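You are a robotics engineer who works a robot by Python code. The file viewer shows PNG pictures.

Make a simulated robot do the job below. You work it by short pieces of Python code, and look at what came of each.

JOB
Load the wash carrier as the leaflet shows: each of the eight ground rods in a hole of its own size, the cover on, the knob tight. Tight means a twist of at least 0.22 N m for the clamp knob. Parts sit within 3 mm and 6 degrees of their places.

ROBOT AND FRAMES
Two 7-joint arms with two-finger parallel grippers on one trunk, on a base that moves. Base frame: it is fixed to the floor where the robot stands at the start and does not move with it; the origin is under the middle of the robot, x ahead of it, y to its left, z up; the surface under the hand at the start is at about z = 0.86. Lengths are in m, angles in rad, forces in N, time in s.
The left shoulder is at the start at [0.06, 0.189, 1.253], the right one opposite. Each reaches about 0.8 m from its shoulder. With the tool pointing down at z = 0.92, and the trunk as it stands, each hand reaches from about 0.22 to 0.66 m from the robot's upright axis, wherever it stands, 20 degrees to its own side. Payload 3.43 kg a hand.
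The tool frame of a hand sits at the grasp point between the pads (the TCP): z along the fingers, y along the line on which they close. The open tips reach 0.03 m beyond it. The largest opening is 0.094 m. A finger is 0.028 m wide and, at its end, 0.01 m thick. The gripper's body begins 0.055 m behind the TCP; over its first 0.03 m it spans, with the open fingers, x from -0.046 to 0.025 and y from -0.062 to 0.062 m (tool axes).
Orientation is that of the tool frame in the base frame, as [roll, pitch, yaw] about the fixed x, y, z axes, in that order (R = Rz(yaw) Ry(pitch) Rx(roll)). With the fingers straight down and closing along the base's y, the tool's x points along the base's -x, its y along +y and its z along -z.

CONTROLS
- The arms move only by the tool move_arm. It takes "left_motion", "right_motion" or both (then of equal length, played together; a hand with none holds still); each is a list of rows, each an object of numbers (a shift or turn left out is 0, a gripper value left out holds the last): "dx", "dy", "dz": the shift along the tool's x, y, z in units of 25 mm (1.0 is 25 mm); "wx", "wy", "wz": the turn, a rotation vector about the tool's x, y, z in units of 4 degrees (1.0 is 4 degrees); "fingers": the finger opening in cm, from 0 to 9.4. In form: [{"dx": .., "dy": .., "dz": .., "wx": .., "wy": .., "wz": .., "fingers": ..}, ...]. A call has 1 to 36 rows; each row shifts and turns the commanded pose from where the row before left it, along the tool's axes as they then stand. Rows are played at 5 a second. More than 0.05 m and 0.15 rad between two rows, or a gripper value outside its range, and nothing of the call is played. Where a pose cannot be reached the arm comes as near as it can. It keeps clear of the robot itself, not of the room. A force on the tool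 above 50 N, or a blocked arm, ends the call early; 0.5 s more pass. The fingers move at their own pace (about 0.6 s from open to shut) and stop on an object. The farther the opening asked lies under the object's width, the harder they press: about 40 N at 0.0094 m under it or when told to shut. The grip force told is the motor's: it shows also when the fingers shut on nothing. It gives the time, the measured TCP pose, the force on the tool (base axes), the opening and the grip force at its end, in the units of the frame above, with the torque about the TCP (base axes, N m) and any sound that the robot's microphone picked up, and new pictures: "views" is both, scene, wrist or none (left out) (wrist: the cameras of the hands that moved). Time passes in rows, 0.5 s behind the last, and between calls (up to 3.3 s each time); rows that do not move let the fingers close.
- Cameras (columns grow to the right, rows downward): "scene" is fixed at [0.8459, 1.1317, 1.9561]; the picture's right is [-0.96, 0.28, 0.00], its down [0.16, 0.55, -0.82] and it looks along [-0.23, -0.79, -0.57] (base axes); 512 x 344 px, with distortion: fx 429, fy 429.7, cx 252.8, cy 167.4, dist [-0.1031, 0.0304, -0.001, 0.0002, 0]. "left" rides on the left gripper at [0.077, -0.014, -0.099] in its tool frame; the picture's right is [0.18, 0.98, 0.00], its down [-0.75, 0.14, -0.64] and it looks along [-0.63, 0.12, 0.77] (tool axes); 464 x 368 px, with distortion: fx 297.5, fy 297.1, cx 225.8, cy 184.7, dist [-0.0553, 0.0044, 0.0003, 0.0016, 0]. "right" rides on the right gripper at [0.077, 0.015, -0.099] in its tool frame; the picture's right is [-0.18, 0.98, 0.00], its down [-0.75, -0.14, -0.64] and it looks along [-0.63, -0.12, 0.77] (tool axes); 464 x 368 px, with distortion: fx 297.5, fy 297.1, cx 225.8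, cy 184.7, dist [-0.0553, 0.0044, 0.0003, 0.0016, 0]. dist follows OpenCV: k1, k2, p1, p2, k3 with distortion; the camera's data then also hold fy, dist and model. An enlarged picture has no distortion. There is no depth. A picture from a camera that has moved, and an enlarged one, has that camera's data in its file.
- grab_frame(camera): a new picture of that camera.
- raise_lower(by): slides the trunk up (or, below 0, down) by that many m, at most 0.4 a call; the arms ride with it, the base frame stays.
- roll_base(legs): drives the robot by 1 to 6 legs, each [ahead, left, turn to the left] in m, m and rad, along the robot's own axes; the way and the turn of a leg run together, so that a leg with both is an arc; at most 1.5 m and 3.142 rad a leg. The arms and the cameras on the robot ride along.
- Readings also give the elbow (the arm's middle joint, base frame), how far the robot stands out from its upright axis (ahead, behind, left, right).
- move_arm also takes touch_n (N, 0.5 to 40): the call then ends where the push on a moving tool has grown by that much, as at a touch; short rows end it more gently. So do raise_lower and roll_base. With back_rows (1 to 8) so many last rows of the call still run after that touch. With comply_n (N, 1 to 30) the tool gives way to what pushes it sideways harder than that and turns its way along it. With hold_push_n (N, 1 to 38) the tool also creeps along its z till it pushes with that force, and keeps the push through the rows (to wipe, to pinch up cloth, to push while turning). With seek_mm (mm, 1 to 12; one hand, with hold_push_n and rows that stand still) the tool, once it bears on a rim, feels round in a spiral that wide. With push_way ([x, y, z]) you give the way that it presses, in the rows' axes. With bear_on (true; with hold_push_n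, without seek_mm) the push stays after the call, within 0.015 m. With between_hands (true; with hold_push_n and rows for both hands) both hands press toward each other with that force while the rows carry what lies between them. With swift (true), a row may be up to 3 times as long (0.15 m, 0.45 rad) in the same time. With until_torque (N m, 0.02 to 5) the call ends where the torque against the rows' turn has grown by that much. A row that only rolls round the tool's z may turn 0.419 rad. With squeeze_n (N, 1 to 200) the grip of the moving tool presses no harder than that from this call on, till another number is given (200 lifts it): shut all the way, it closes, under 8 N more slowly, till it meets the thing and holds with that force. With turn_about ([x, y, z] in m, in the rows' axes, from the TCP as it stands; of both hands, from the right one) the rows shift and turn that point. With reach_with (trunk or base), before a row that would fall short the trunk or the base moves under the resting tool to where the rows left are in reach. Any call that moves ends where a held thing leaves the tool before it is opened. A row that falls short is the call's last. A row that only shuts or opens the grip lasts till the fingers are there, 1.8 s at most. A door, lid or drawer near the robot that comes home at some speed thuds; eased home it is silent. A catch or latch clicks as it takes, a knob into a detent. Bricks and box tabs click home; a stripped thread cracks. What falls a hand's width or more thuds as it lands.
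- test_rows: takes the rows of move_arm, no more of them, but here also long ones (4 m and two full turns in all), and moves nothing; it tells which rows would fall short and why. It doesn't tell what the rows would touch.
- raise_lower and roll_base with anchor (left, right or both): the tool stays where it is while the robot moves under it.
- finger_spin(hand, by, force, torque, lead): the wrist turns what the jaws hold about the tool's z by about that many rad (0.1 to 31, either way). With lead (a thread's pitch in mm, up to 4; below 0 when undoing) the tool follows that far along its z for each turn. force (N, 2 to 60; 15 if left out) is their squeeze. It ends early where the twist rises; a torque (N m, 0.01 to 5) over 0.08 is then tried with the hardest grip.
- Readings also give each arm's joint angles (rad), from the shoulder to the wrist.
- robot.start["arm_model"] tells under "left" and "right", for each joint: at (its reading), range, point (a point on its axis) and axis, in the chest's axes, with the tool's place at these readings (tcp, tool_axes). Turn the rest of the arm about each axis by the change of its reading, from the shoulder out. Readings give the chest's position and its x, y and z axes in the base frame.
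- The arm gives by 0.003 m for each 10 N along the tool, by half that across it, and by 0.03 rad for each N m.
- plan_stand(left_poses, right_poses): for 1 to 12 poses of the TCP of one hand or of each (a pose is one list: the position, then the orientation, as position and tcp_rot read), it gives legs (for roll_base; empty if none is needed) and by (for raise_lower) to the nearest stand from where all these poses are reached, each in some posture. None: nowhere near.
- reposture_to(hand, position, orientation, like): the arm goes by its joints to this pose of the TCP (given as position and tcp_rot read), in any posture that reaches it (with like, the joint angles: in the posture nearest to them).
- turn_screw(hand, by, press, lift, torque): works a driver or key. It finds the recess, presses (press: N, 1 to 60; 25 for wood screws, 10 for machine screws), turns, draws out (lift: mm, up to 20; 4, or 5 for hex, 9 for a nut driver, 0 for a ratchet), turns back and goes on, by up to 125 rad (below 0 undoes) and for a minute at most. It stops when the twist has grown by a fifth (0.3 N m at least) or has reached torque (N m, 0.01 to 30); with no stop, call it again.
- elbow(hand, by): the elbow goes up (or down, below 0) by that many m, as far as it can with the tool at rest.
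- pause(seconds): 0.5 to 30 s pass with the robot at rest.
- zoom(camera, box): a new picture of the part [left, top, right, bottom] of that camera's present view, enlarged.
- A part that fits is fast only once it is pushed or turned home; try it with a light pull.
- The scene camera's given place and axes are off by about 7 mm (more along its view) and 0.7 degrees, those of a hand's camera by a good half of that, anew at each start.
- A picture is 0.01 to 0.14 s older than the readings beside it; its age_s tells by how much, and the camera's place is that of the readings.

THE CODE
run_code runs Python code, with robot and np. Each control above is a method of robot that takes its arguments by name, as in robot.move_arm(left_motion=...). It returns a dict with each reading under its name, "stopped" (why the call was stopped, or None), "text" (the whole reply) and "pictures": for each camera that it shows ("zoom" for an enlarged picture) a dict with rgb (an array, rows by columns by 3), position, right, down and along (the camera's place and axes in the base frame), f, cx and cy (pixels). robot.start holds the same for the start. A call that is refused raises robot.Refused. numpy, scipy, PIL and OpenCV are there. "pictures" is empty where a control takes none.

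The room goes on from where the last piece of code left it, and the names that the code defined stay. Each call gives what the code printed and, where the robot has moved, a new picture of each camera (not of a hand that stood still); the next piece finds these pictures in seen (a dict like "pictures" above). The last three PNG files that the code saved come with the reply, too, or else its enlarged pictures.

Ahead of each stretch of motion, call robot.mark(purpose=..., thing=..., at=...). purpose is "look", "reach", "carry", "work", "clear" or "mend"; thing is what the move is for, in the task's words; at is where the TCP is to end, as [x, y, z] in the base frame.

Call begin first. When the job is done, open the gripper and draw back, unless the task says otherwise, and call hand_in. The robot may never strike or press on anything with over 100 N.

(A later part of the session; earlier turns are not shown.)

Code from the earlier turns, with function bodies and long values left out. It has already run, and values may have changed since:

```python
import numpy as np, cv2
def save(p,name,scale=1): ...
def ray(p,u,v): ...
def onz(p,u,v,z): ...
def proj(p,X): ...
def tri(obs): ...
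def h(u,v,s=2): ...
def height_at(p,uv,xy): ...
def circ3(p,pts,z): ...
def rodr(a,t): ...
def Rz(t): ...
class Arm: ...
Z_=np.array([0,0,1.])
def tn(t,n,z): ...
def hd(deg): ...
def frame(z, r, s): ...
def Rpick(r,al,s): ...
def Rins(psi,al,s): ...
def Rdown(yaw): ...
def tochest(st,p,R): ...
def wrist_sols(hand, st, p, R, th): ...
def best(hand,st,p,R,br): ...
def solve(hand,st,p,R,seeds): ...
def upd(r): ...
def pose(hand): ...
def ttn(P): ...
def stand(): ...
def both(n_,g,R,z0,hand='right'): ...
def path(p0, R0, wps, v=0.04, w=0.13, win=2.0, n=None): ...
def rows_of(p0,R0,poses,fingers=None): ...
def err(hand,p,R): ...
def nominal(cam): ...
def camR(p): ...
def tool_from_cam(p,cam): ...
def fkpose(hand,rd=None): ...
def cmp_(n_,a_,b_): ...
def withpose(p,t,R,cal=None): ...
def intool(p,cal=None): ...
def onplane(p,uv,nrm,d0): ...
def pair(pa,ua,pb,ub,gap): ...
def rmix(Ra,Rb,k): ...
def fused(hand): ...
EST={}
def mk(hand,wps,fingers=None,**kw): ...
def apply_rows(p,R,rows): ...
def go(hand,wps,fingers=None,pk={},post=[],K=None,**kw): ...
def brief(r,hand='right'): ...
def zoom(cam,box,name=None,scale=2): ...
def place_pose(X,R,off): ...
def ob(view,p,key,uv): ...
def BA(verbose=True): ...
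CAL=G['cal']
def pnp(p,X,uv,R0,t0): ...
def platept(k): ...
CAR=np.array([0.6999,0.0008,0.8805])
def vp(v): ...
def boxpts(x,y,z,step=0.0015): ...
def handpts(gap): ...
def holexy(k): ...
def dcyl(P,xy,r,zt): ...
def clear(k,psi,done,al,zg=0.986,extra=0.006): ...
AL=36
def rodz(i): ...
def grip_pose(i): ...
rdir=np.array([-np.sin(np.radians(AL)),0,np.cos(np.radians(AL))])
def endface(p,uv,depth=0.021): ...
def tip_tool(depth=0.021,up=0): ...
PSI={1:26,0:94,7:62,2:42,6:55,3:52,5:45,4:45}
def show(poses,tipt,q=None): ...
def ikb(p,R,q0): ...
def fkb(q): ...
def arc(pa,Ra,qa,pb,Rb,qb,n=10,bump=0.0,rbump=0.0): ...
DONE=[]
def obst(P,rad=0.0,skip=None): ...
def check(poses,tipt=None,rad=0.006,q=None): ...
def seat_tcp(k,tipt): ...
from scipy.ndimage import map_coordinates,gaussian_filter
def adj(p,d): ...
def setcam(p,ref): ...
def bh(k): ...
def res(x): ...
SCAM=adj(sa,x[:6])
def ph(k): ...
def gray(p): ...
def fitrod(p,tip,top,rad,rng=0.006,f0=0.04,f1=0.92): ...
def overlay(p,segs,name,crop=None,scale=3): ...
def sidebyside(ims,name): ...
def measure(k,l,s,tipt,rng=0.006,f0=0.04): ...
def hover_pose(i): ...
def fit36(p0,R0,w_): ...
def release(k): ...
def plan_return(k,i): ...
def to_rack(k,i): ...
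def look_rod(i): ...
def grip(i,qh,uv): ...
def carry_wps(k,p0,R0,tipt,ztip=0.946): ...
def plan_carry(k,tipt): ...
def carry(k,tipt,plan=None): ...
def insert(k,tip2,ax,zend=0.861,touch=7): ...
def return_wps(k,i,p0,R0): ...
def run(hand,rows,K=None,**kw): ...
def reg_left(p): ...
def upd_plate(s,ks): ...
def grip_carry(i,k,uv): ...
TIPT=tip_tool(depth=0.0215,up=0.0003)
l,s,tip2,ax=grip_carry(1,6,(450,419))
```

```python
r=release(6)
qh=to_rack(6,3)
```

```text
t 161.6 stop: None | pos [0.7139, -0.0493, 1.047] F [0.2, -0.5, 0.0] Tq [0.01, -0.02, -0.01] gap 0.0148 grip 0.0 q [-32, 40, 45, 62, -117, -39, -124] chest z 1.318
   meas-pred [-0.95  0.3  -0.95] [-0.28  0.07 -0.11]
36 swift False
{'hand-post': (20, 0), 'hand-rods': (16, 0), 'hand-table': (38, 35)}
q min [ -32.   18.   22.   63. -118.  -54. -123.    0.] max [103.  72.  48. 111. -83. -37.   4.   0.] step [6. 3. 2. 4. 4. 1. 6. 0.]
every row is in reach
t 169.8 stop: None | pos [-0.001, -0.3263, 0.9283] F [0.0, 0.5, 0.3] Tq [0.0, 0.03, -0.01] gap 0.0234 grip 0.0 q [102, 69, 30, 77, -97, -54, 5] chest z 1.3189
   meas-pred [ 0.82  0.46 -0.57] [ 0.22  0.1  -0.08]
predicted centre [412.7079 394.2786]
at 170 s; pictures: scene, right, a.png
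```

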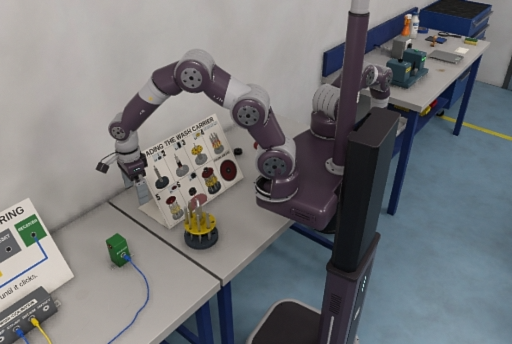

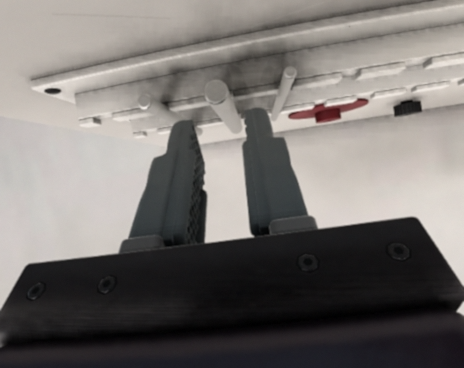

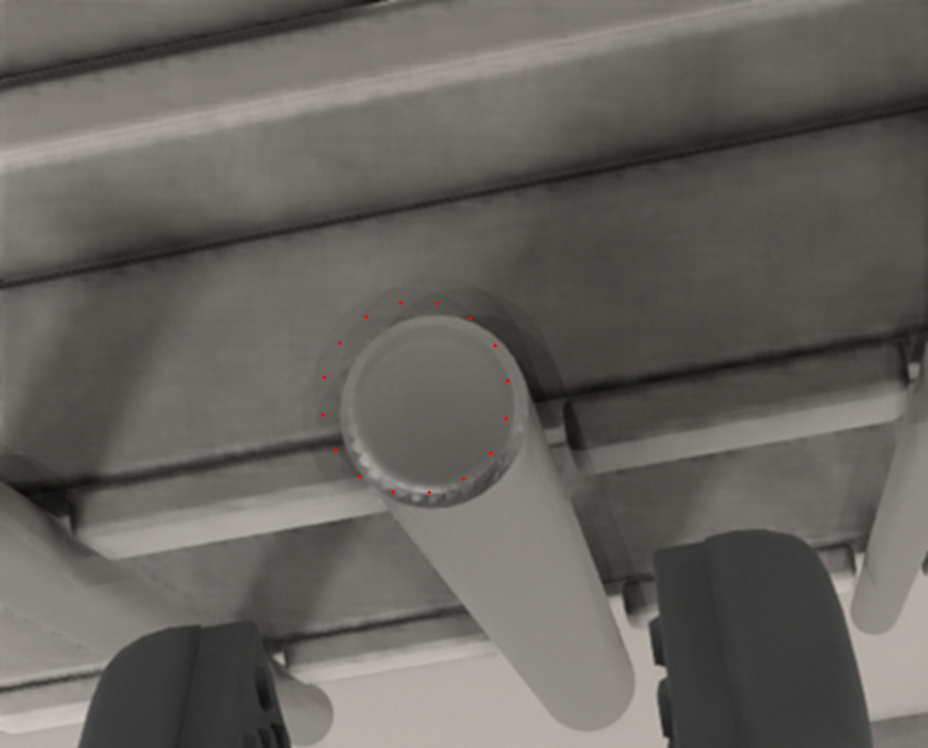

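```python
l,s,tip2,ax=grip_carry(3,3,(433,408))
```

```text
seen - model mm [1.1436 0.     1.0673]
t 171.3 stop: None | pos [0.0061, -0.3377, 0.904] F [0.08, 0.09, 0.15] Tq [-0.04, -0.06, 0.01] gap 0.0112 grip 40.3 q [101, 74, 30, 73, -96, -54, 5] chest z 1.3189
   meas-pred [-0.38  0.15  0.9 ] [ 0.2  -0.06  0.05]
36 True
{'hand-post': (35, 35), 'hand-rods': (61, 35), 'hand-table': (18, 0), 'rod-post': (27, 35), 'rod-plate': (8, 35), 'rod-rods': (23, 35), 'rod-table': (32, 0)}
q min [ -37.   15.   29.   74. -108.  -54. -140.    0.] max [101.  72.  44. 109. -92. -32.   5.   0.] step [7. 3. 2. 3. 3. 1. 6. 0.]
every row is in reach
t 179.5 stop: None | pos [0.6469, -0.0022, 1.0911] F [-0.1, 0.0, -2.3] Tq [0.01, -0.01, 0.03] gap 0.0112 grip 39.8 q [-37, 16, 58, 80, -104, -33, -132] chest z 1.3179
   meas-pred [-1.38 -0.87 -0.05] [-0.12  0.   -0.02]
left shift [ 0.5  -0.12] 4 [0.87 0.02]
fits [(np.float64(-1.8), np.float64(-1.6), np.float64(2.88)), (np.float64(0.1), np.float64(0.6), np.float64(2.29))]
tip-hole mm [-0.85  0.97  8.45] tilt deg [0.26 0.03] plate-base [0.11 0.15]
at 180 s; pictures: scene, right, a.png, b.png, m.png
```

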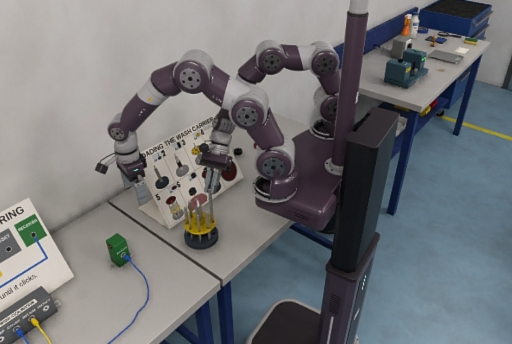

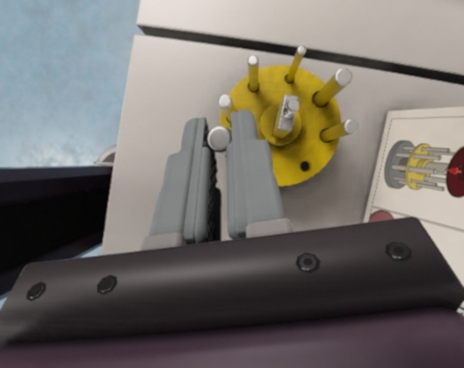

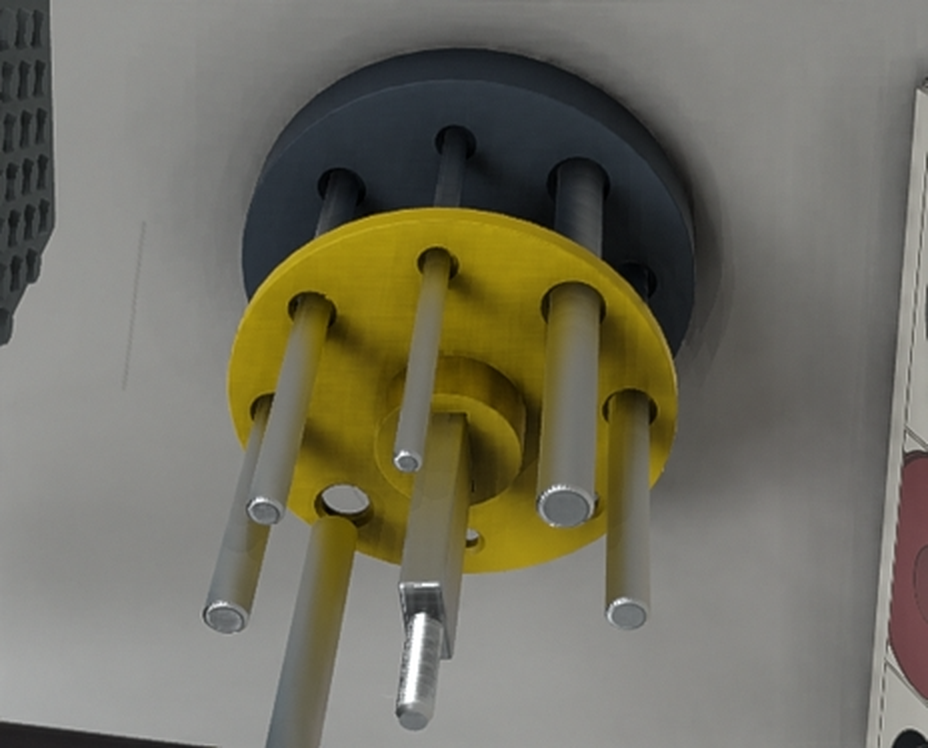

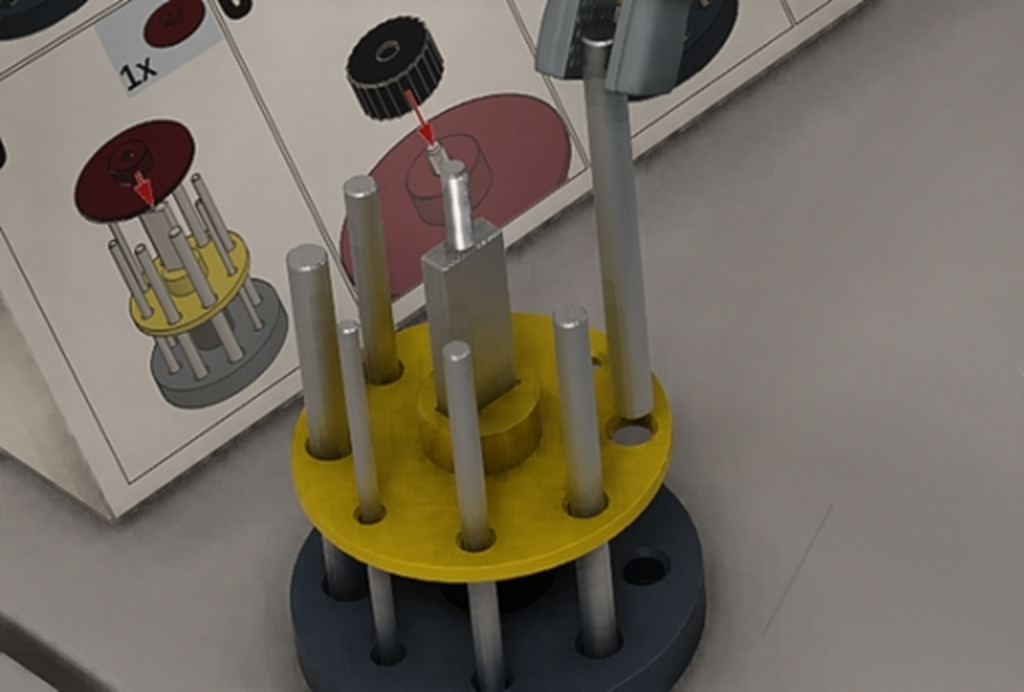

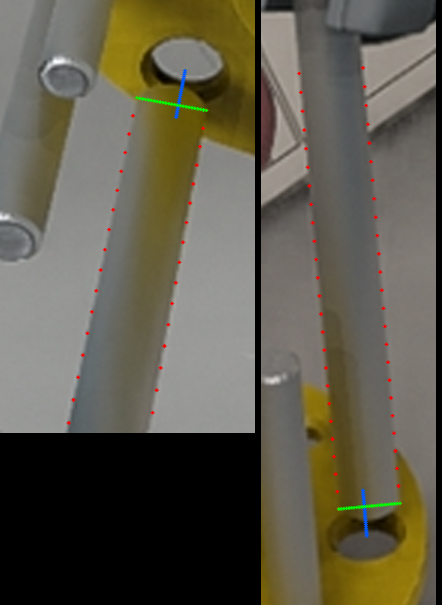

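```python
r=insert(3,tip2,ax,zend=0.858)
```

```text
t 183.7 stop: stopped in row 18 (right hand): the force on the tool changed by as much as was asked; the commanded pose now lies on the row's line, as far along as the tool got | pos [0.6478, -0.0013, 1.0143] F [-0.4, -0.4, 0.9] Tq [0.09, 0.09, 0.01] gap 0.0112 grip 40.4 q [-37, 27, 64, 67, -96, -32, -143] chest z 1.3179
    ["stopped in row 18 (right hand): the force on the tool changed by as much as was asked; the commanded pose now lies on the row's line, as far along as the tool got"]
   meas-pred [0.99 0.85 9.88] [-0.04  0.23  0.08]
tip now [0.6579 0.0116 0.8679]
at 184 s; pictures: scene, right, a.png, b.png
```

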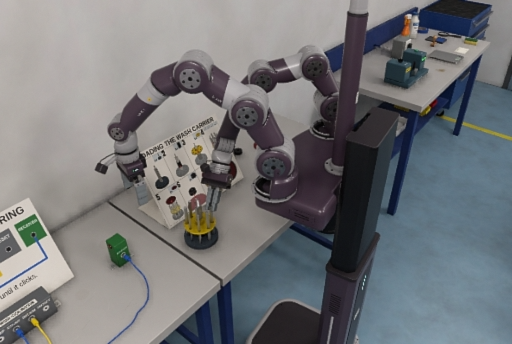

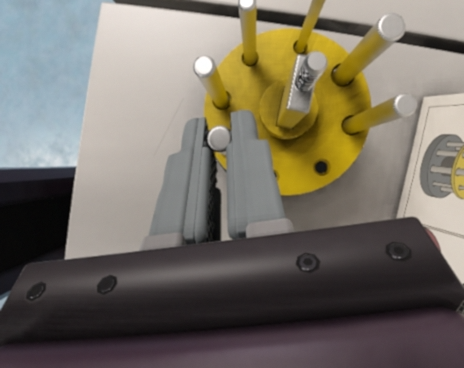

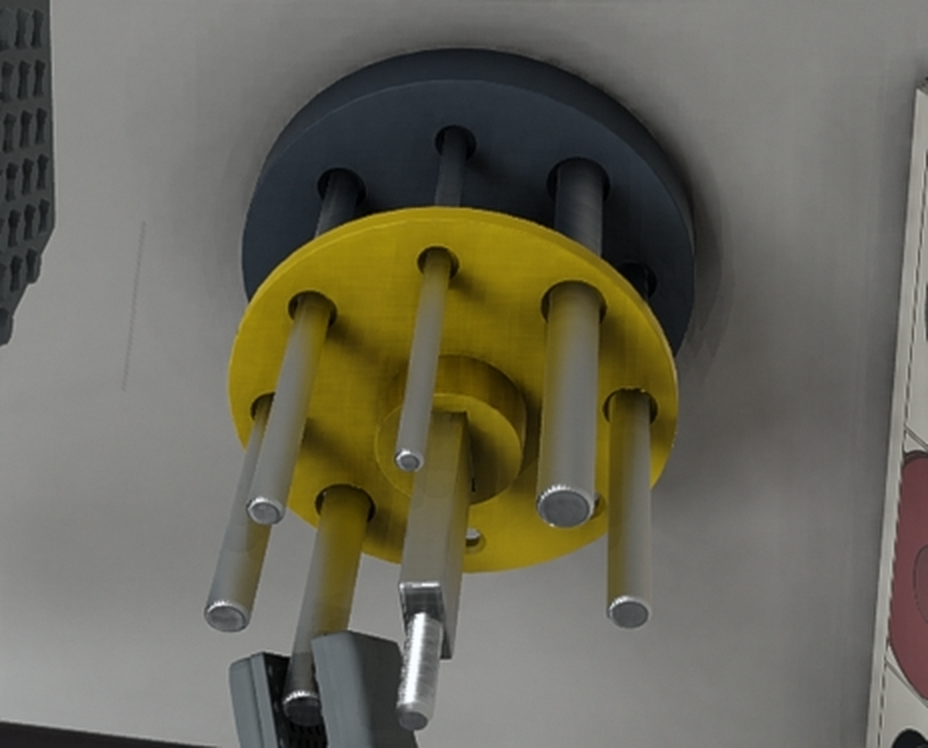

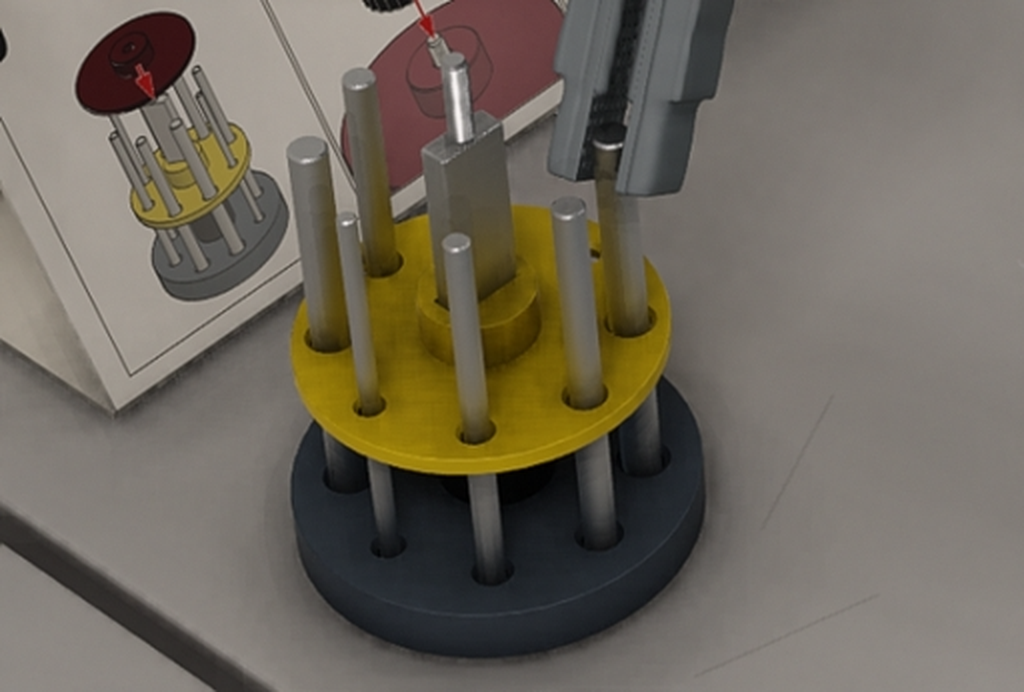

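```python
r=release(3)
qh=to_rack(3,2)
```

```text
t 185.3 stop: None | pos [0.6487, -0.0011, 1.0473] F [0.4, 0.2, 0.6] Tq [0.02, 0.0, -0.02] gap 0.0167 grip 0.1 q [-37, 22, 62, 73, -99, -32, -138] chest z 1.3179
   meas-pred [ 0.87  1.11 -0.35] [-0.    0.19  0.08]
36 swift False
{'hand-post': (20, 0), 'hand-rods': (15, 0), 'hand-table': (36, 35)}
q min [ -37.   16.   18.   76. -102.  -55. -138.    0.] max [102.  76.  60. 112. -77. -33.  12.   0.] step [6. 3. 2. 4. 3. 1. 7. 0.]
every row is in reach
t 193.6 stop: None | pos [-0.0315, -0.347, 0.9256] F [-0.8, 0.4, -0.4] Tq [0.03, -0.04, -0.03] gap 0.0197 grip 0.0 q [102, 74, 25, 71, -102, -56, 13] chest z 1.319
   meas-pred [-0.22  0.49 -1.44] [ 0.01 -0.26 -0.05]
predicted centre [425.3921 404.5566]
at 194 s; pictures: scene, right, a.png
```

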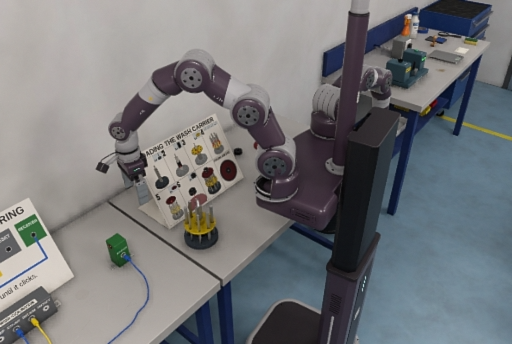

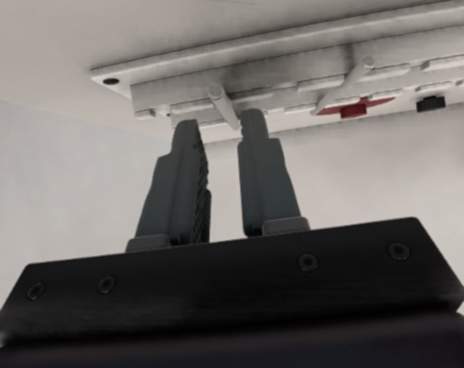

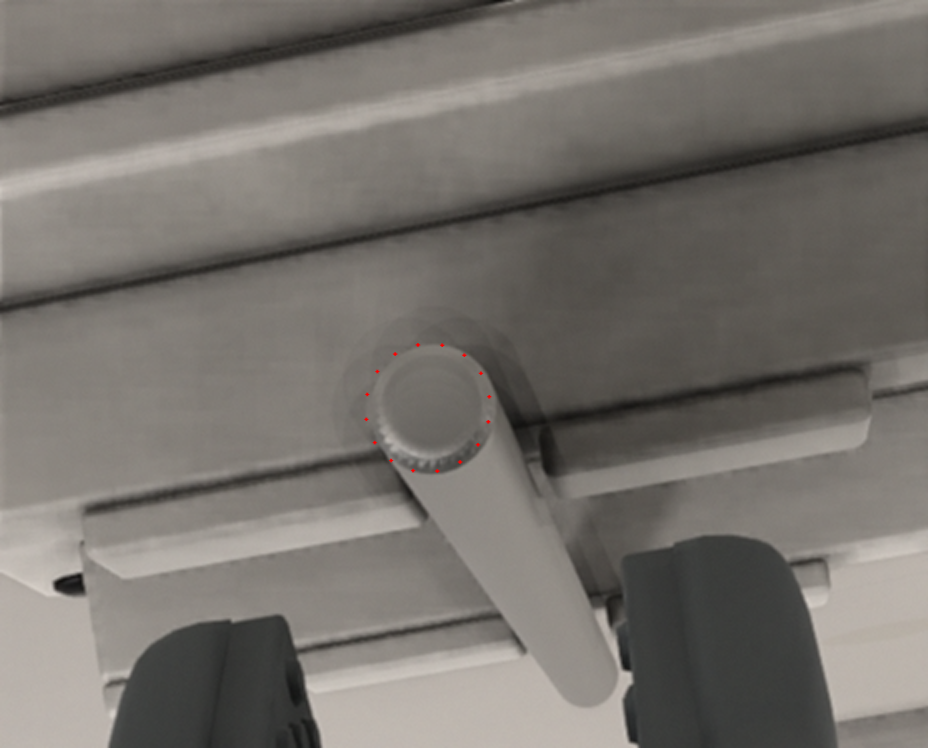

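```python
SB=[160,176,245,233]
l,s,tip2,ax=grip_carry(2,5,(429,405))
rr_=zoom('right',[110,20,330,200],'a.png')
```

```text
seen - model mm [0.2228 0.     0.068 ]
t 195.2 stop: None | pos [-0.0234, -0.3567, 0.8985] F [-0.2, -0.1, 0.08] Tq [0.01, -0.02, -0.02] gap 0.0064 grip 39.6 q [100, 79, 24, 66, -100, -55, 13] chest z 1.319
   meas-pred [ 0.95  0.83 -1.2 ] [ 0.05 -0.34 -0.  ]
36 False
{'hand-post': (40, 35), 'hand-rods': (58, 35), 'hand-table': (14, 0), 'rod-post': (29, 35), 'rod-plate': (8, 35), 'rod-rods': (25, 35), 'rod-table': (29, 0)}
q min [ -32.   16.   24.   68. -109.  -55. -133.    0.] max [101.  77.  46. 110. -87. -32.  14.   0.] step [7. 4. 2. 3. 3. 1. 7. 0.]
every row is in reach
t 202.9 stop: None | pos [0.6811, -0.0529, 1.0912] F [-0.4, -0.5, -0.8] Tq [-0.03, -0.03, 0.01] gap 0.0064 grip 39.9 q [-32, 23, 51, 76, -109, -33, -125] chest z 1.3189
   meas-pred [ 0.61 -0.91 -0.68] [-0.13  0.21  0.15]
left shift [ 1.39 -0.51] 4 [0.52 0.43]
fits [(np.float64(-1.7), np.float64(-1.0), np.float64(2.81)), (np.float64(0.6), np.float64(-1.2), np.float64(1.57))]
tip-hole mm [1.3  1.52 7.89] tilt deg [-0.97 -0.93] plate-base [-0.15 -0.01]
at 203 s; pictures: scene, right, b.png, m.png, a.png
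```

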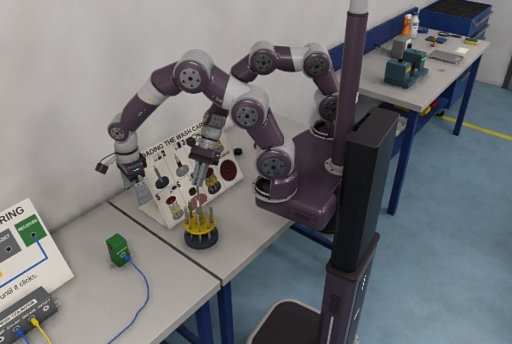

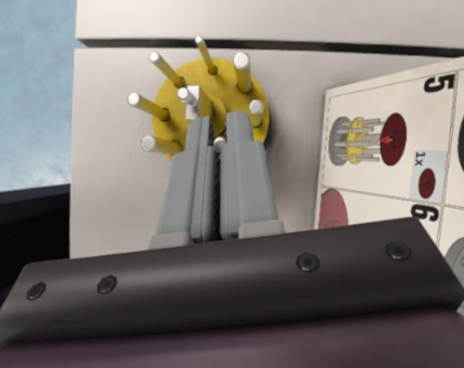

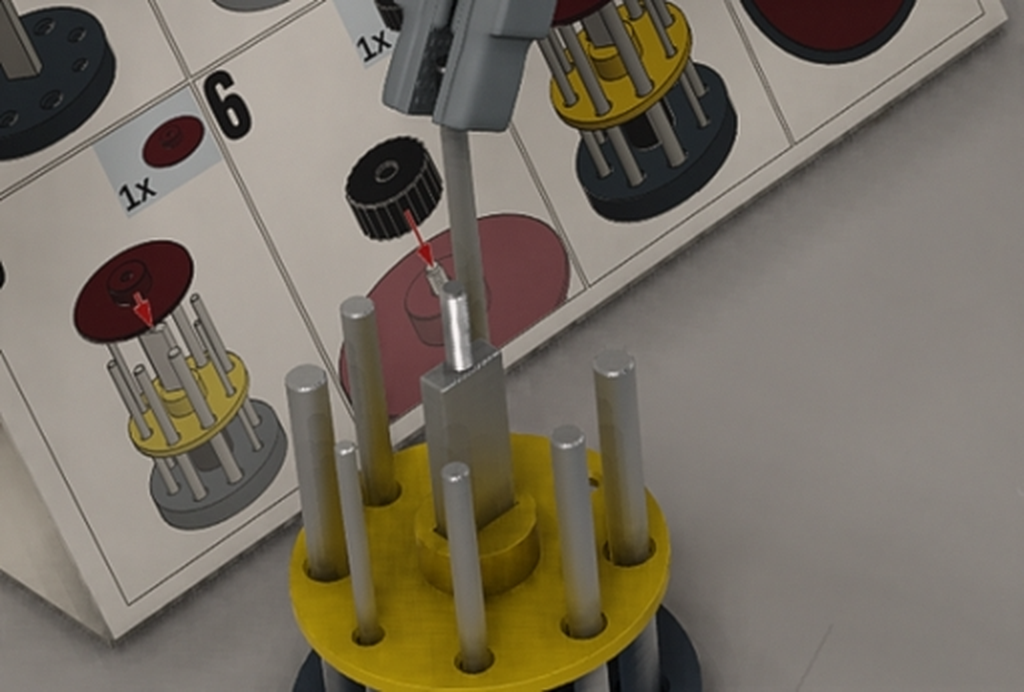

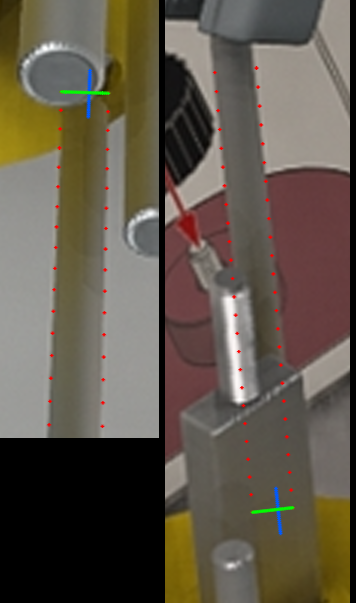

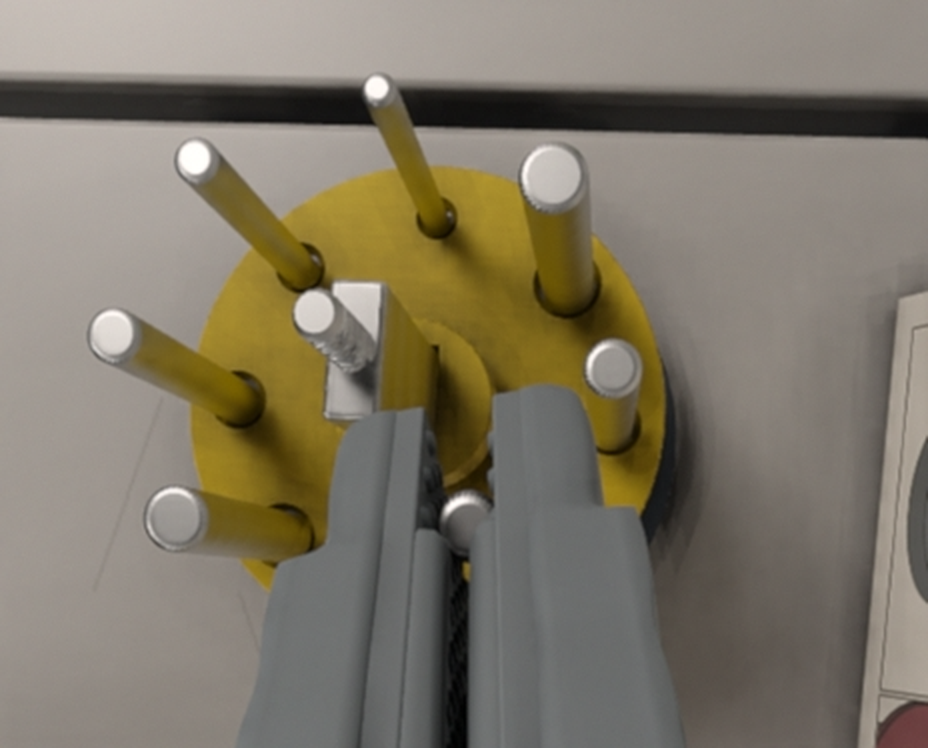

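```python
def fitrod2(p,tip,top,rad,f0,f1,rng=0.005,sides=(1,-1),wt=0.0):
    view=tip-p['position']; u=np.cross(Z_,view); u/=np.linalg.norm(u)
    I=gaussian_filter(np.asarray(p['rgb']).astype(float),(0.6,0.6,0))
    out=[]
    for f in np.linspace(f0,f1,5):
        fs=f+np.linspace(-0.04,0.04,9); ds=np.arange(-rng-rad-0.001,rng+rad+0.001,0.00005)
        P=tip+fs[:,None,None]*(top-tip)+ds[None,:,None]*u; uv=proj(p,P.reshape(-1,3))
        V=np.stack([map_coordinates(I[:,:,c_],[uv[:,1],uv[:,0]],order=1,mode='nearest') for c_ in range(3)],-1).reshape(len(fs),len(ds),3)
        Gd=np.sqrt(np.linalg.norm(np.gradient(gaussian_filter(V,(0,2,0)),axis=1),axis=2)).mean(0)
        d0=np.arange(-rng,rng,0.00005); sc_=sum(np.interp(d0+sg*rad,ds,Gd) for sg in sides); out.append((round(f,2),round(d0[sc_.argmax()]*1e3,2)))
    return u,out
pT,RT=EST['right']; tip=pT+RT@TIPT; top=pT+RT@(TIPT-0.11*rdir)
print('pred tip-hole',((tip-bh(5))*1e3).round(2),'tilt',np.degrees((top-tip)[:2]/0.11).round(2))
lq=reg_left(l); sq=setcam(s,SCAM)
print(fitrod2(lq,tip,top,0.004,0.12,0.5)); print(fitrod2(sq,tip,top,0.004,0.56,0.92))
print('scene stud',proj(sq,np.r_[CAR[:2],1.0388])[0]*2+0.5,'left stud',proj(lq,np.r_[CAR[:2],1.0388])[0]*2+0.5)
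q_=withpose(rr_,pT,RT,CAL)
print('stud by right cam',((onz(q_,*h(314,311),1.0388)-CAR)*1e3).round(2))
for k,uv in [(0,(436,218)),(1,(301,267)),(2,(239,399)),(7,(567,286))]: print(k,((onz(q_,*h(*uv),0.9365)-ph(k))*1e3).round(2))
print('rod top in hand',endface(rr_,(466,520),0.0215))
```

```text
pred tip-hole [ 0.23 -0.92 63.89] tilt [0.11 0.07]
left shift [ 1.39 -0.51] 4 [0.52 0.43]
(array([ 0.4775, -0.8786,  0.    ]), [(np.float64(0.12), np.float64(-1.6)), (np.float64(0.22), np.float64(-1.45)), (np.float64(0.31), np.float64(-1.55)), (np.float64(0.4), np.float64(-1.5)), (np.float64(0.5), np.float64(-1.4))])
(array([ 0.992 , -0.1259,  0.    ]), [(np.float64(0.56), np.float64(-0.85)), (np.float64(0.65), np.float64(-0.9)), (np.float64(0.74), np.float64(-0.8)), (np.float64(0.83), np.float64(-0.8)), (np.float64(0.92), np.float64(-0.85))])
scene stud [453.1415 288.1202] left stud [414.9688 718.6915]
stud by right cam [  0.69  -1.31 158.3 ]
0 [ 0.82 -0.92  0.  ]
1 [ 1.26 -1.06  0.  ]
2 [ 1.36 -1.07  0.  ]
7 [ 0.3  -1.32  0.  ]
rod top in hand (array([ 0.008 , -0.    ,  0.0122]), np.float64(0.0007516833606422965))
at 203 s; pictures: none, as the robot has not moved
```

```python
ax=(top-tip)/0.11
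r=insert(5,tip+[-0.00075,0.0011,0],ax,zend=0.858)
```

```text
t 207.1 stop: stopped in row 19 (right hand): the force on the tool changed by as much as was asked; the commanded pose now lies on the row's line, as far along as the tool got | pos [0.6807, -0.0529, 1.0138] F [-0.8, 0.7, 0.0] Tq [0.05, 0.03, -0.04] gap 0.0064 grip 40.0 q [-32, 34, 56, 64, -100, -32, -136] chest z 1.3189
    ["stopped in row 19 (right hand): the force on the tool changed by as much as was asked; the commanded pose now lies on the row's line, as far along as the tool got"]
   meas-pred [0.44 1.03 9.81] [-0.11  0.12  0.08]
tip now [ 0.6904 -0.0412  0.8678]
at 207 s; pictures: scene, right, a.png, b.png
```

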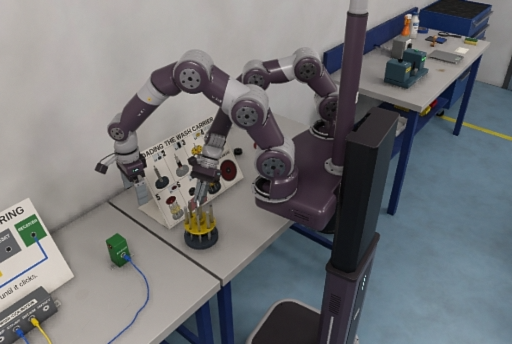

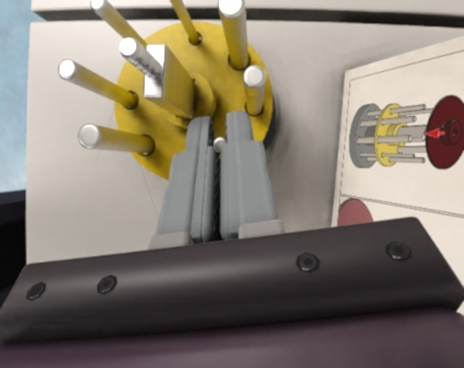

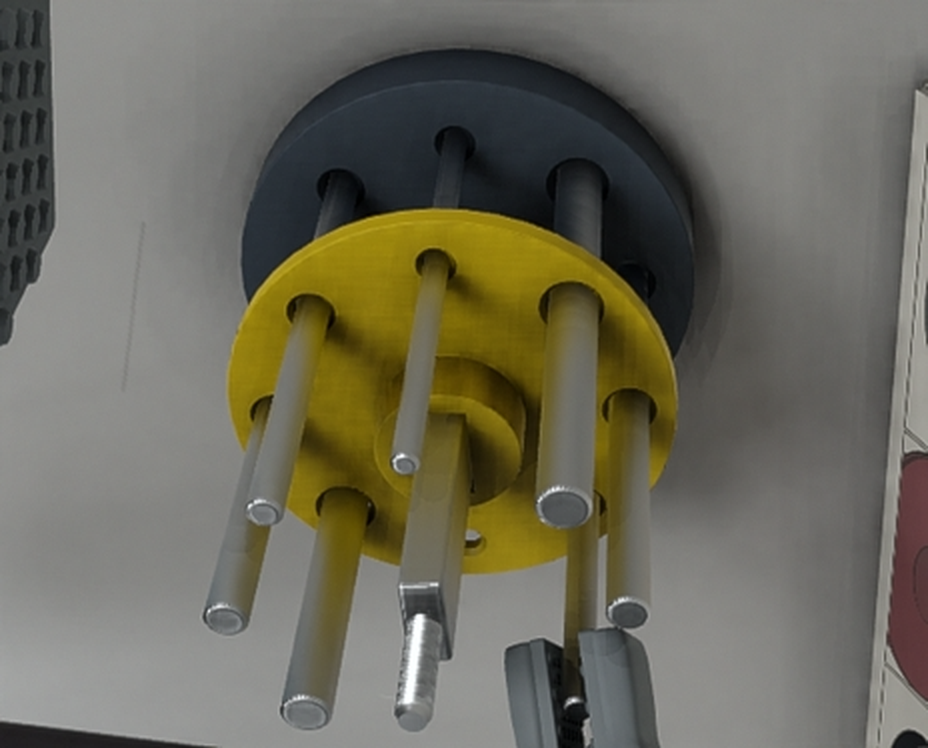

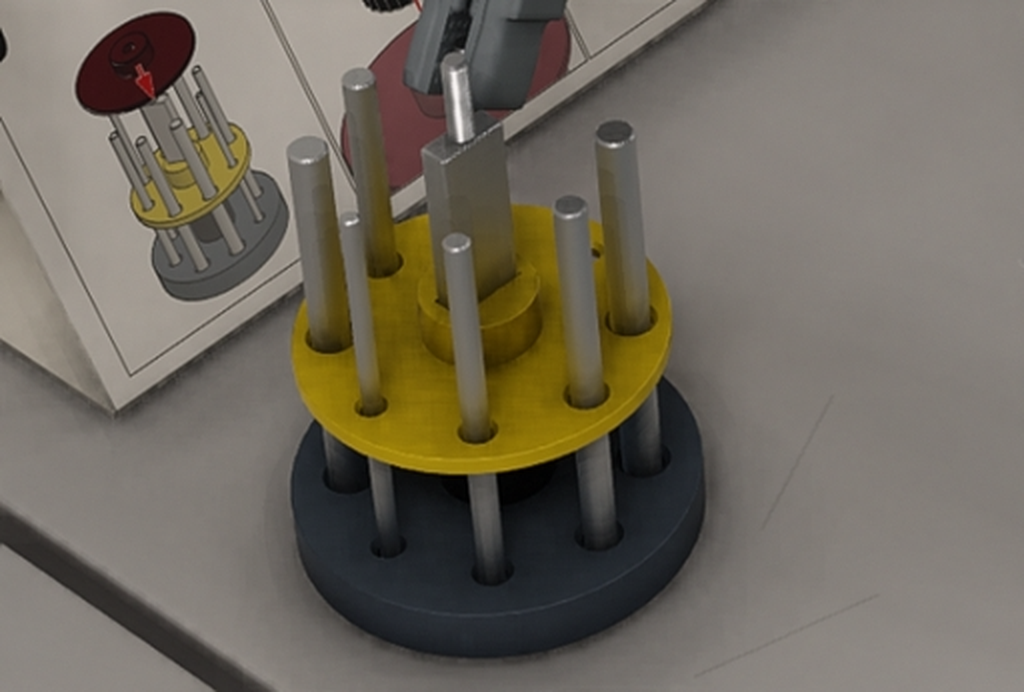

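```python
PSI[4]=37
r=release(5)
qh=to_rack(5,4)
print([round(clear(4,p_,DONE,AL,zg=0.987,extra=0.0045)*1e3,1) for p_ in (30,37,45)])
```

```text
t 209.4 stop: None | pos [0.6802, -0.0534, 1.0462] F [0.0, -0.6, 0.6] Tq [-0.02, 0.04, 0.01] gap 0.0126 grip 0.0 q [-32, 29, 55, 69, -103, -32, -132] chest z 1.3189
   meas-pred [-0.82 -0.69 -1.7 ] [-0.13  0.13  0.09]
35 swift False
{'hand-post': (23, 0), 'hand-rods': (16, 0), 'hand-table': (35, 34)}
q min [ -31.   16.   28.   72. -104.  -54. -131.    0.] max [103.  69.  54. 113. -73. -32.  -4.   0.] step [6. 3. 2. 4. 3. 1. 6. 0.]
every row is in reach
t 217.4 stop: None | pos [0.0288, -0.3076, 0.9228] F [-0.2, 0.3, 0.2] Tq [0.02, -0.04, -0.04] gap 0.0175 grip 0.1 q [103, 67, 34, 81, -94, -54, -3] chest z 1.3172
   meas-pred [-1.06  0.91 -2.85] [ 0.1  -0.04  0.14]
predicted centre [436.472  425.7649]
[np.float64(9.9), np.float64(8.2), np.float64(6.8)]
at 217 s; pictures: scene, right, a.png
```

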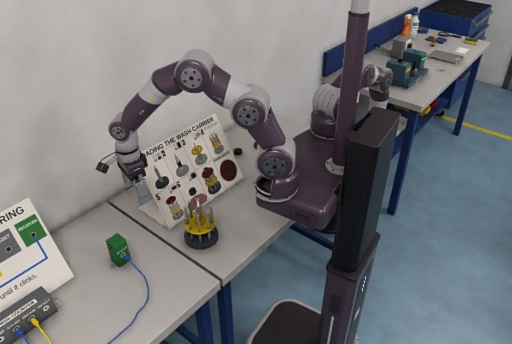

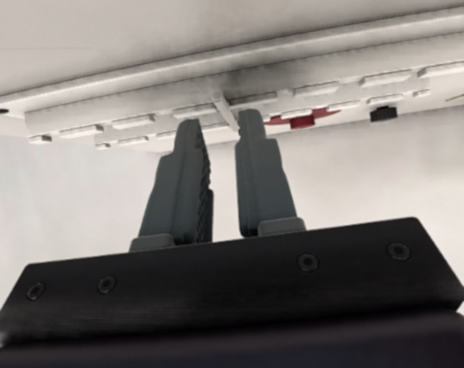

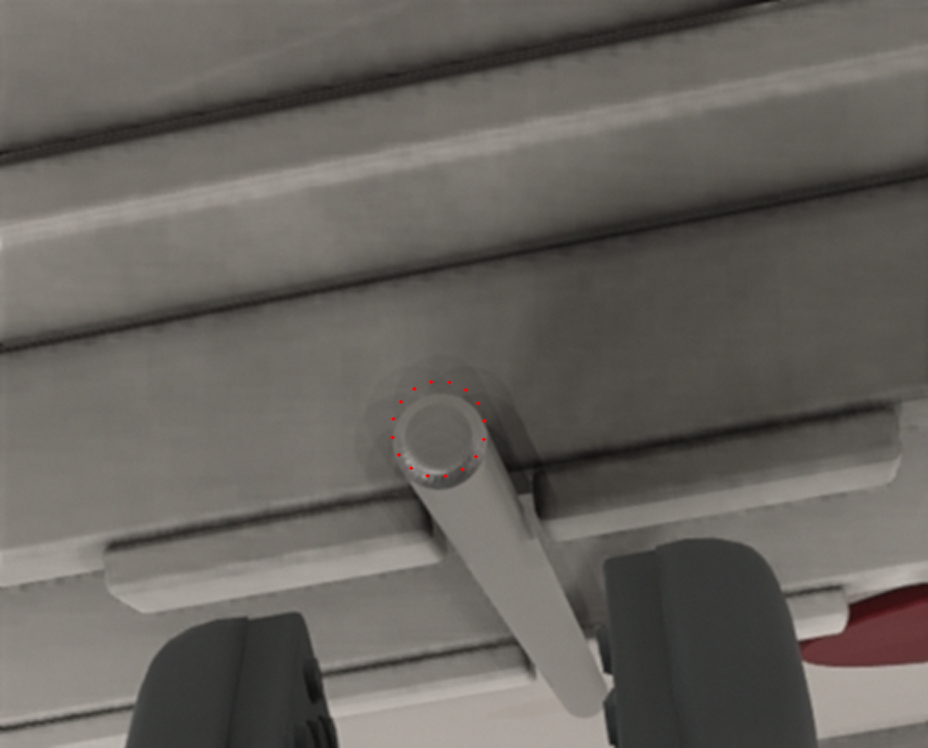

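```python
l,s,tip2,ax=grip_carry(4,4,(437,437))
rr_=zoom('right',[110,20,330,200],'a.png')
```

```text
seen - model mm [-0.0748  0.      0.6995]
t 219.0 stop: None | pos [0.036, -0.3184, 0.8981] F [0.03, -0.11, 0.07] Tq [-0.01, -0.03, 0.01] gap 0.0048 grip 39.8 q [101, 72, 34, 77, -91, -54, -3] chest z 1.3172
   meas-pred [-0.01 -0.17 -1.36] [ 0.16 -0.24 -0.17]
36 False
{'hand-post': (44, 35), 'hand-rods': (53, 35), 'hand-table': (13, 0), 'rod-post': (29, 35), 'rod-plate': (8, 35), 'rod-rods': (25, 35), 'rod-table': (28, 0)}
q min [ -35.   12.   34.   79. -100.  -54. -141.    0.] max [101.  70.  48. 112. -81. -27.  -3.   0.] step [7. 3. 3. 3. 3. 1. 6. 0.]
every row is in reach
t 227.3 stop: None | pos [0.651, -0.0329, 1.0906] F [-0.5, 0.1, -0.4] Tq [0.0, 0.04, -0.01] gap 0.0048 grip 40.3 q [-35, 11, 63, 80, -93, -27, -131] chest z 1.3174
   meas-pred [ 0.15 -2.25 -1.11] [-0.2   0.02 -0.22]
left shift [ 1.52 -0.62] 4 [0.43 0.41]
fits [(np.float64(-1.0), np.float64(0.1), np.float64(2.3)), (np.float64(-0.1), np.float64(-0.2), np.float64(2.25))]
tip-hole mm [ 0.24 -1.19  7.54] tilt deg [-0.15 -0.59] plate-base [-0.05  0.12]
at 227 s; pictures: scene, right, b.png, m.png, a.png
```

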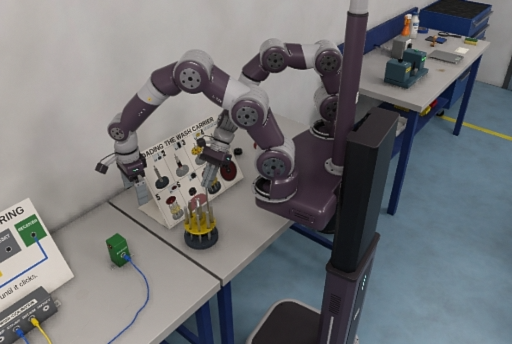

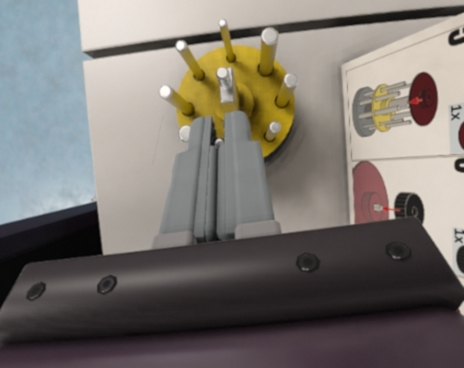

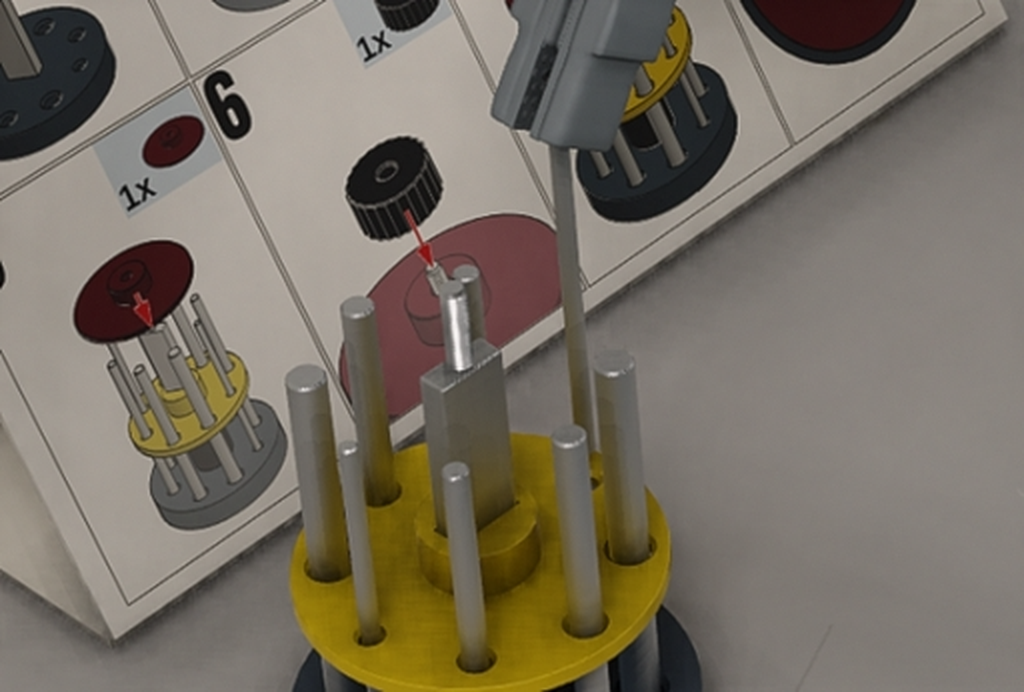

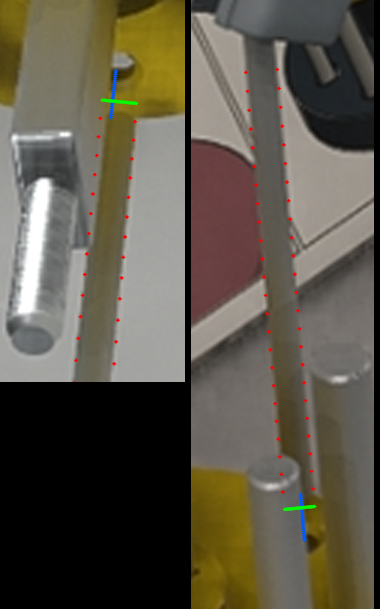

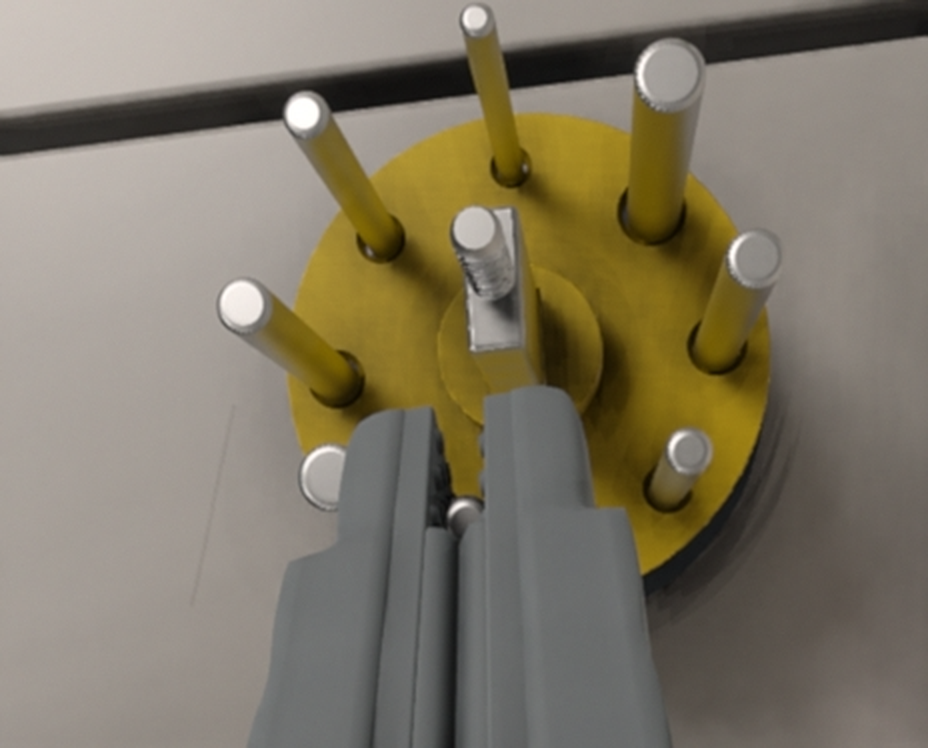

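```python
pT,RT=EST['right']; tip=pT+RT@TIPT; top=pT+RT@(TIPT-0.11*rdir)
print('pred tip-hole',((tip-bh(4))*1e3).round(2),'tilt',np.degrees((top-tip)[:2]/0.11).round(2))
lq=reg_left(l); sq=setcam(s,SCAM)
print(fitrod2(lq,tip,top,0.003,0.08,0.45)); print(fitrod2(sq,tip,top,0.003,0.2,0.92))
q_=withpose(rr_,pT,RT,CAL)
print('stud by right cam',((onz(q_,*h(476,228),1.0388)-CAR)*1e3).round(2))
for k,uv in [(0,(510,167)),(1,(380,237)),(2,(337,379)),(7,(652,215)),(6,(717,345)),(5,(668,488))]: print(k,((onz(q_,*h(*uv),0.9365)-ph(k))*1e3).round(2))
```

```text
pred tip-hole [ 0.12 -2.18 63.54] tilt [0.01 0.1 ]
left shift [ 1.52 -0.62] 4 [0.43 0.41]
(array([ 0.3949, -0.9187,  0.    ]), [(np.float64(0.08), np.float64(-0.65)), (np.float64(0.17), np.float64(-0.5)), (np.float64(0.26), np.float64(-0.85)), (np.float64(0.36), np.float64(-0.65)), (np.float64(0.45), np.float64(-0.65))])
(array([ 0.9885, -0.151 ,  0.    ]), [(np.float64(0.2), np.float64(-0.2)), (np.float64(0.38), np.float64(-0.25)), (np.float64(0.56), np.float64(-0.2)), (np.float64(0.74), np.float64(-0.1)), (np.float64(0.92), np.float64(-0.2))])
stud by right cam [  0.09  -0.86 158.3 ]
0 [-0.39 -0.1   0.  ]
1 [-0.06 -0.24  0.  ]
2 [ 0.13 -0.74  0.  ]
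7 [-0.93 -0.55  0.  ]
6 [0.18 0.08 0.  ]
5 [ 0.39 -0.16  0.  ]
at 227 s; pictures: none, as the robot has not moved
```

```python
ax=(top-tip)/0.11
r=insert(4,tip+[-0.00005,0.0005,0],ax,zend=0.858)
```

```text
t 231.6 stop: stopped in row 19 (right hand): the force on the tool changed by as much as was asked; the commanded pose now lies on the row's line, as far along as the tool got | pos [0.6511, -0.0312, 1.013] F [-0.1, 0.2, 0.0] Tq [-0.02, -0.14, -0.04] gap 0.0048 grip 40.4 q [-35, 21, 74, 64, -82, -28, -144] chest z 1.3179
    ["stopped in row 19 (right hand): the force on the tool changed by as much as was asked; the commanded pose now lies on the row's line, as far along as the tool got"]
   meas-pred [-0.12  0.8   8.88] [ 0.13 -0.25 -0.13]
tip now [ 0.6625 -0.0217  0.8669]
at 232 s; pictures: scene, right, a.png, b.png
```

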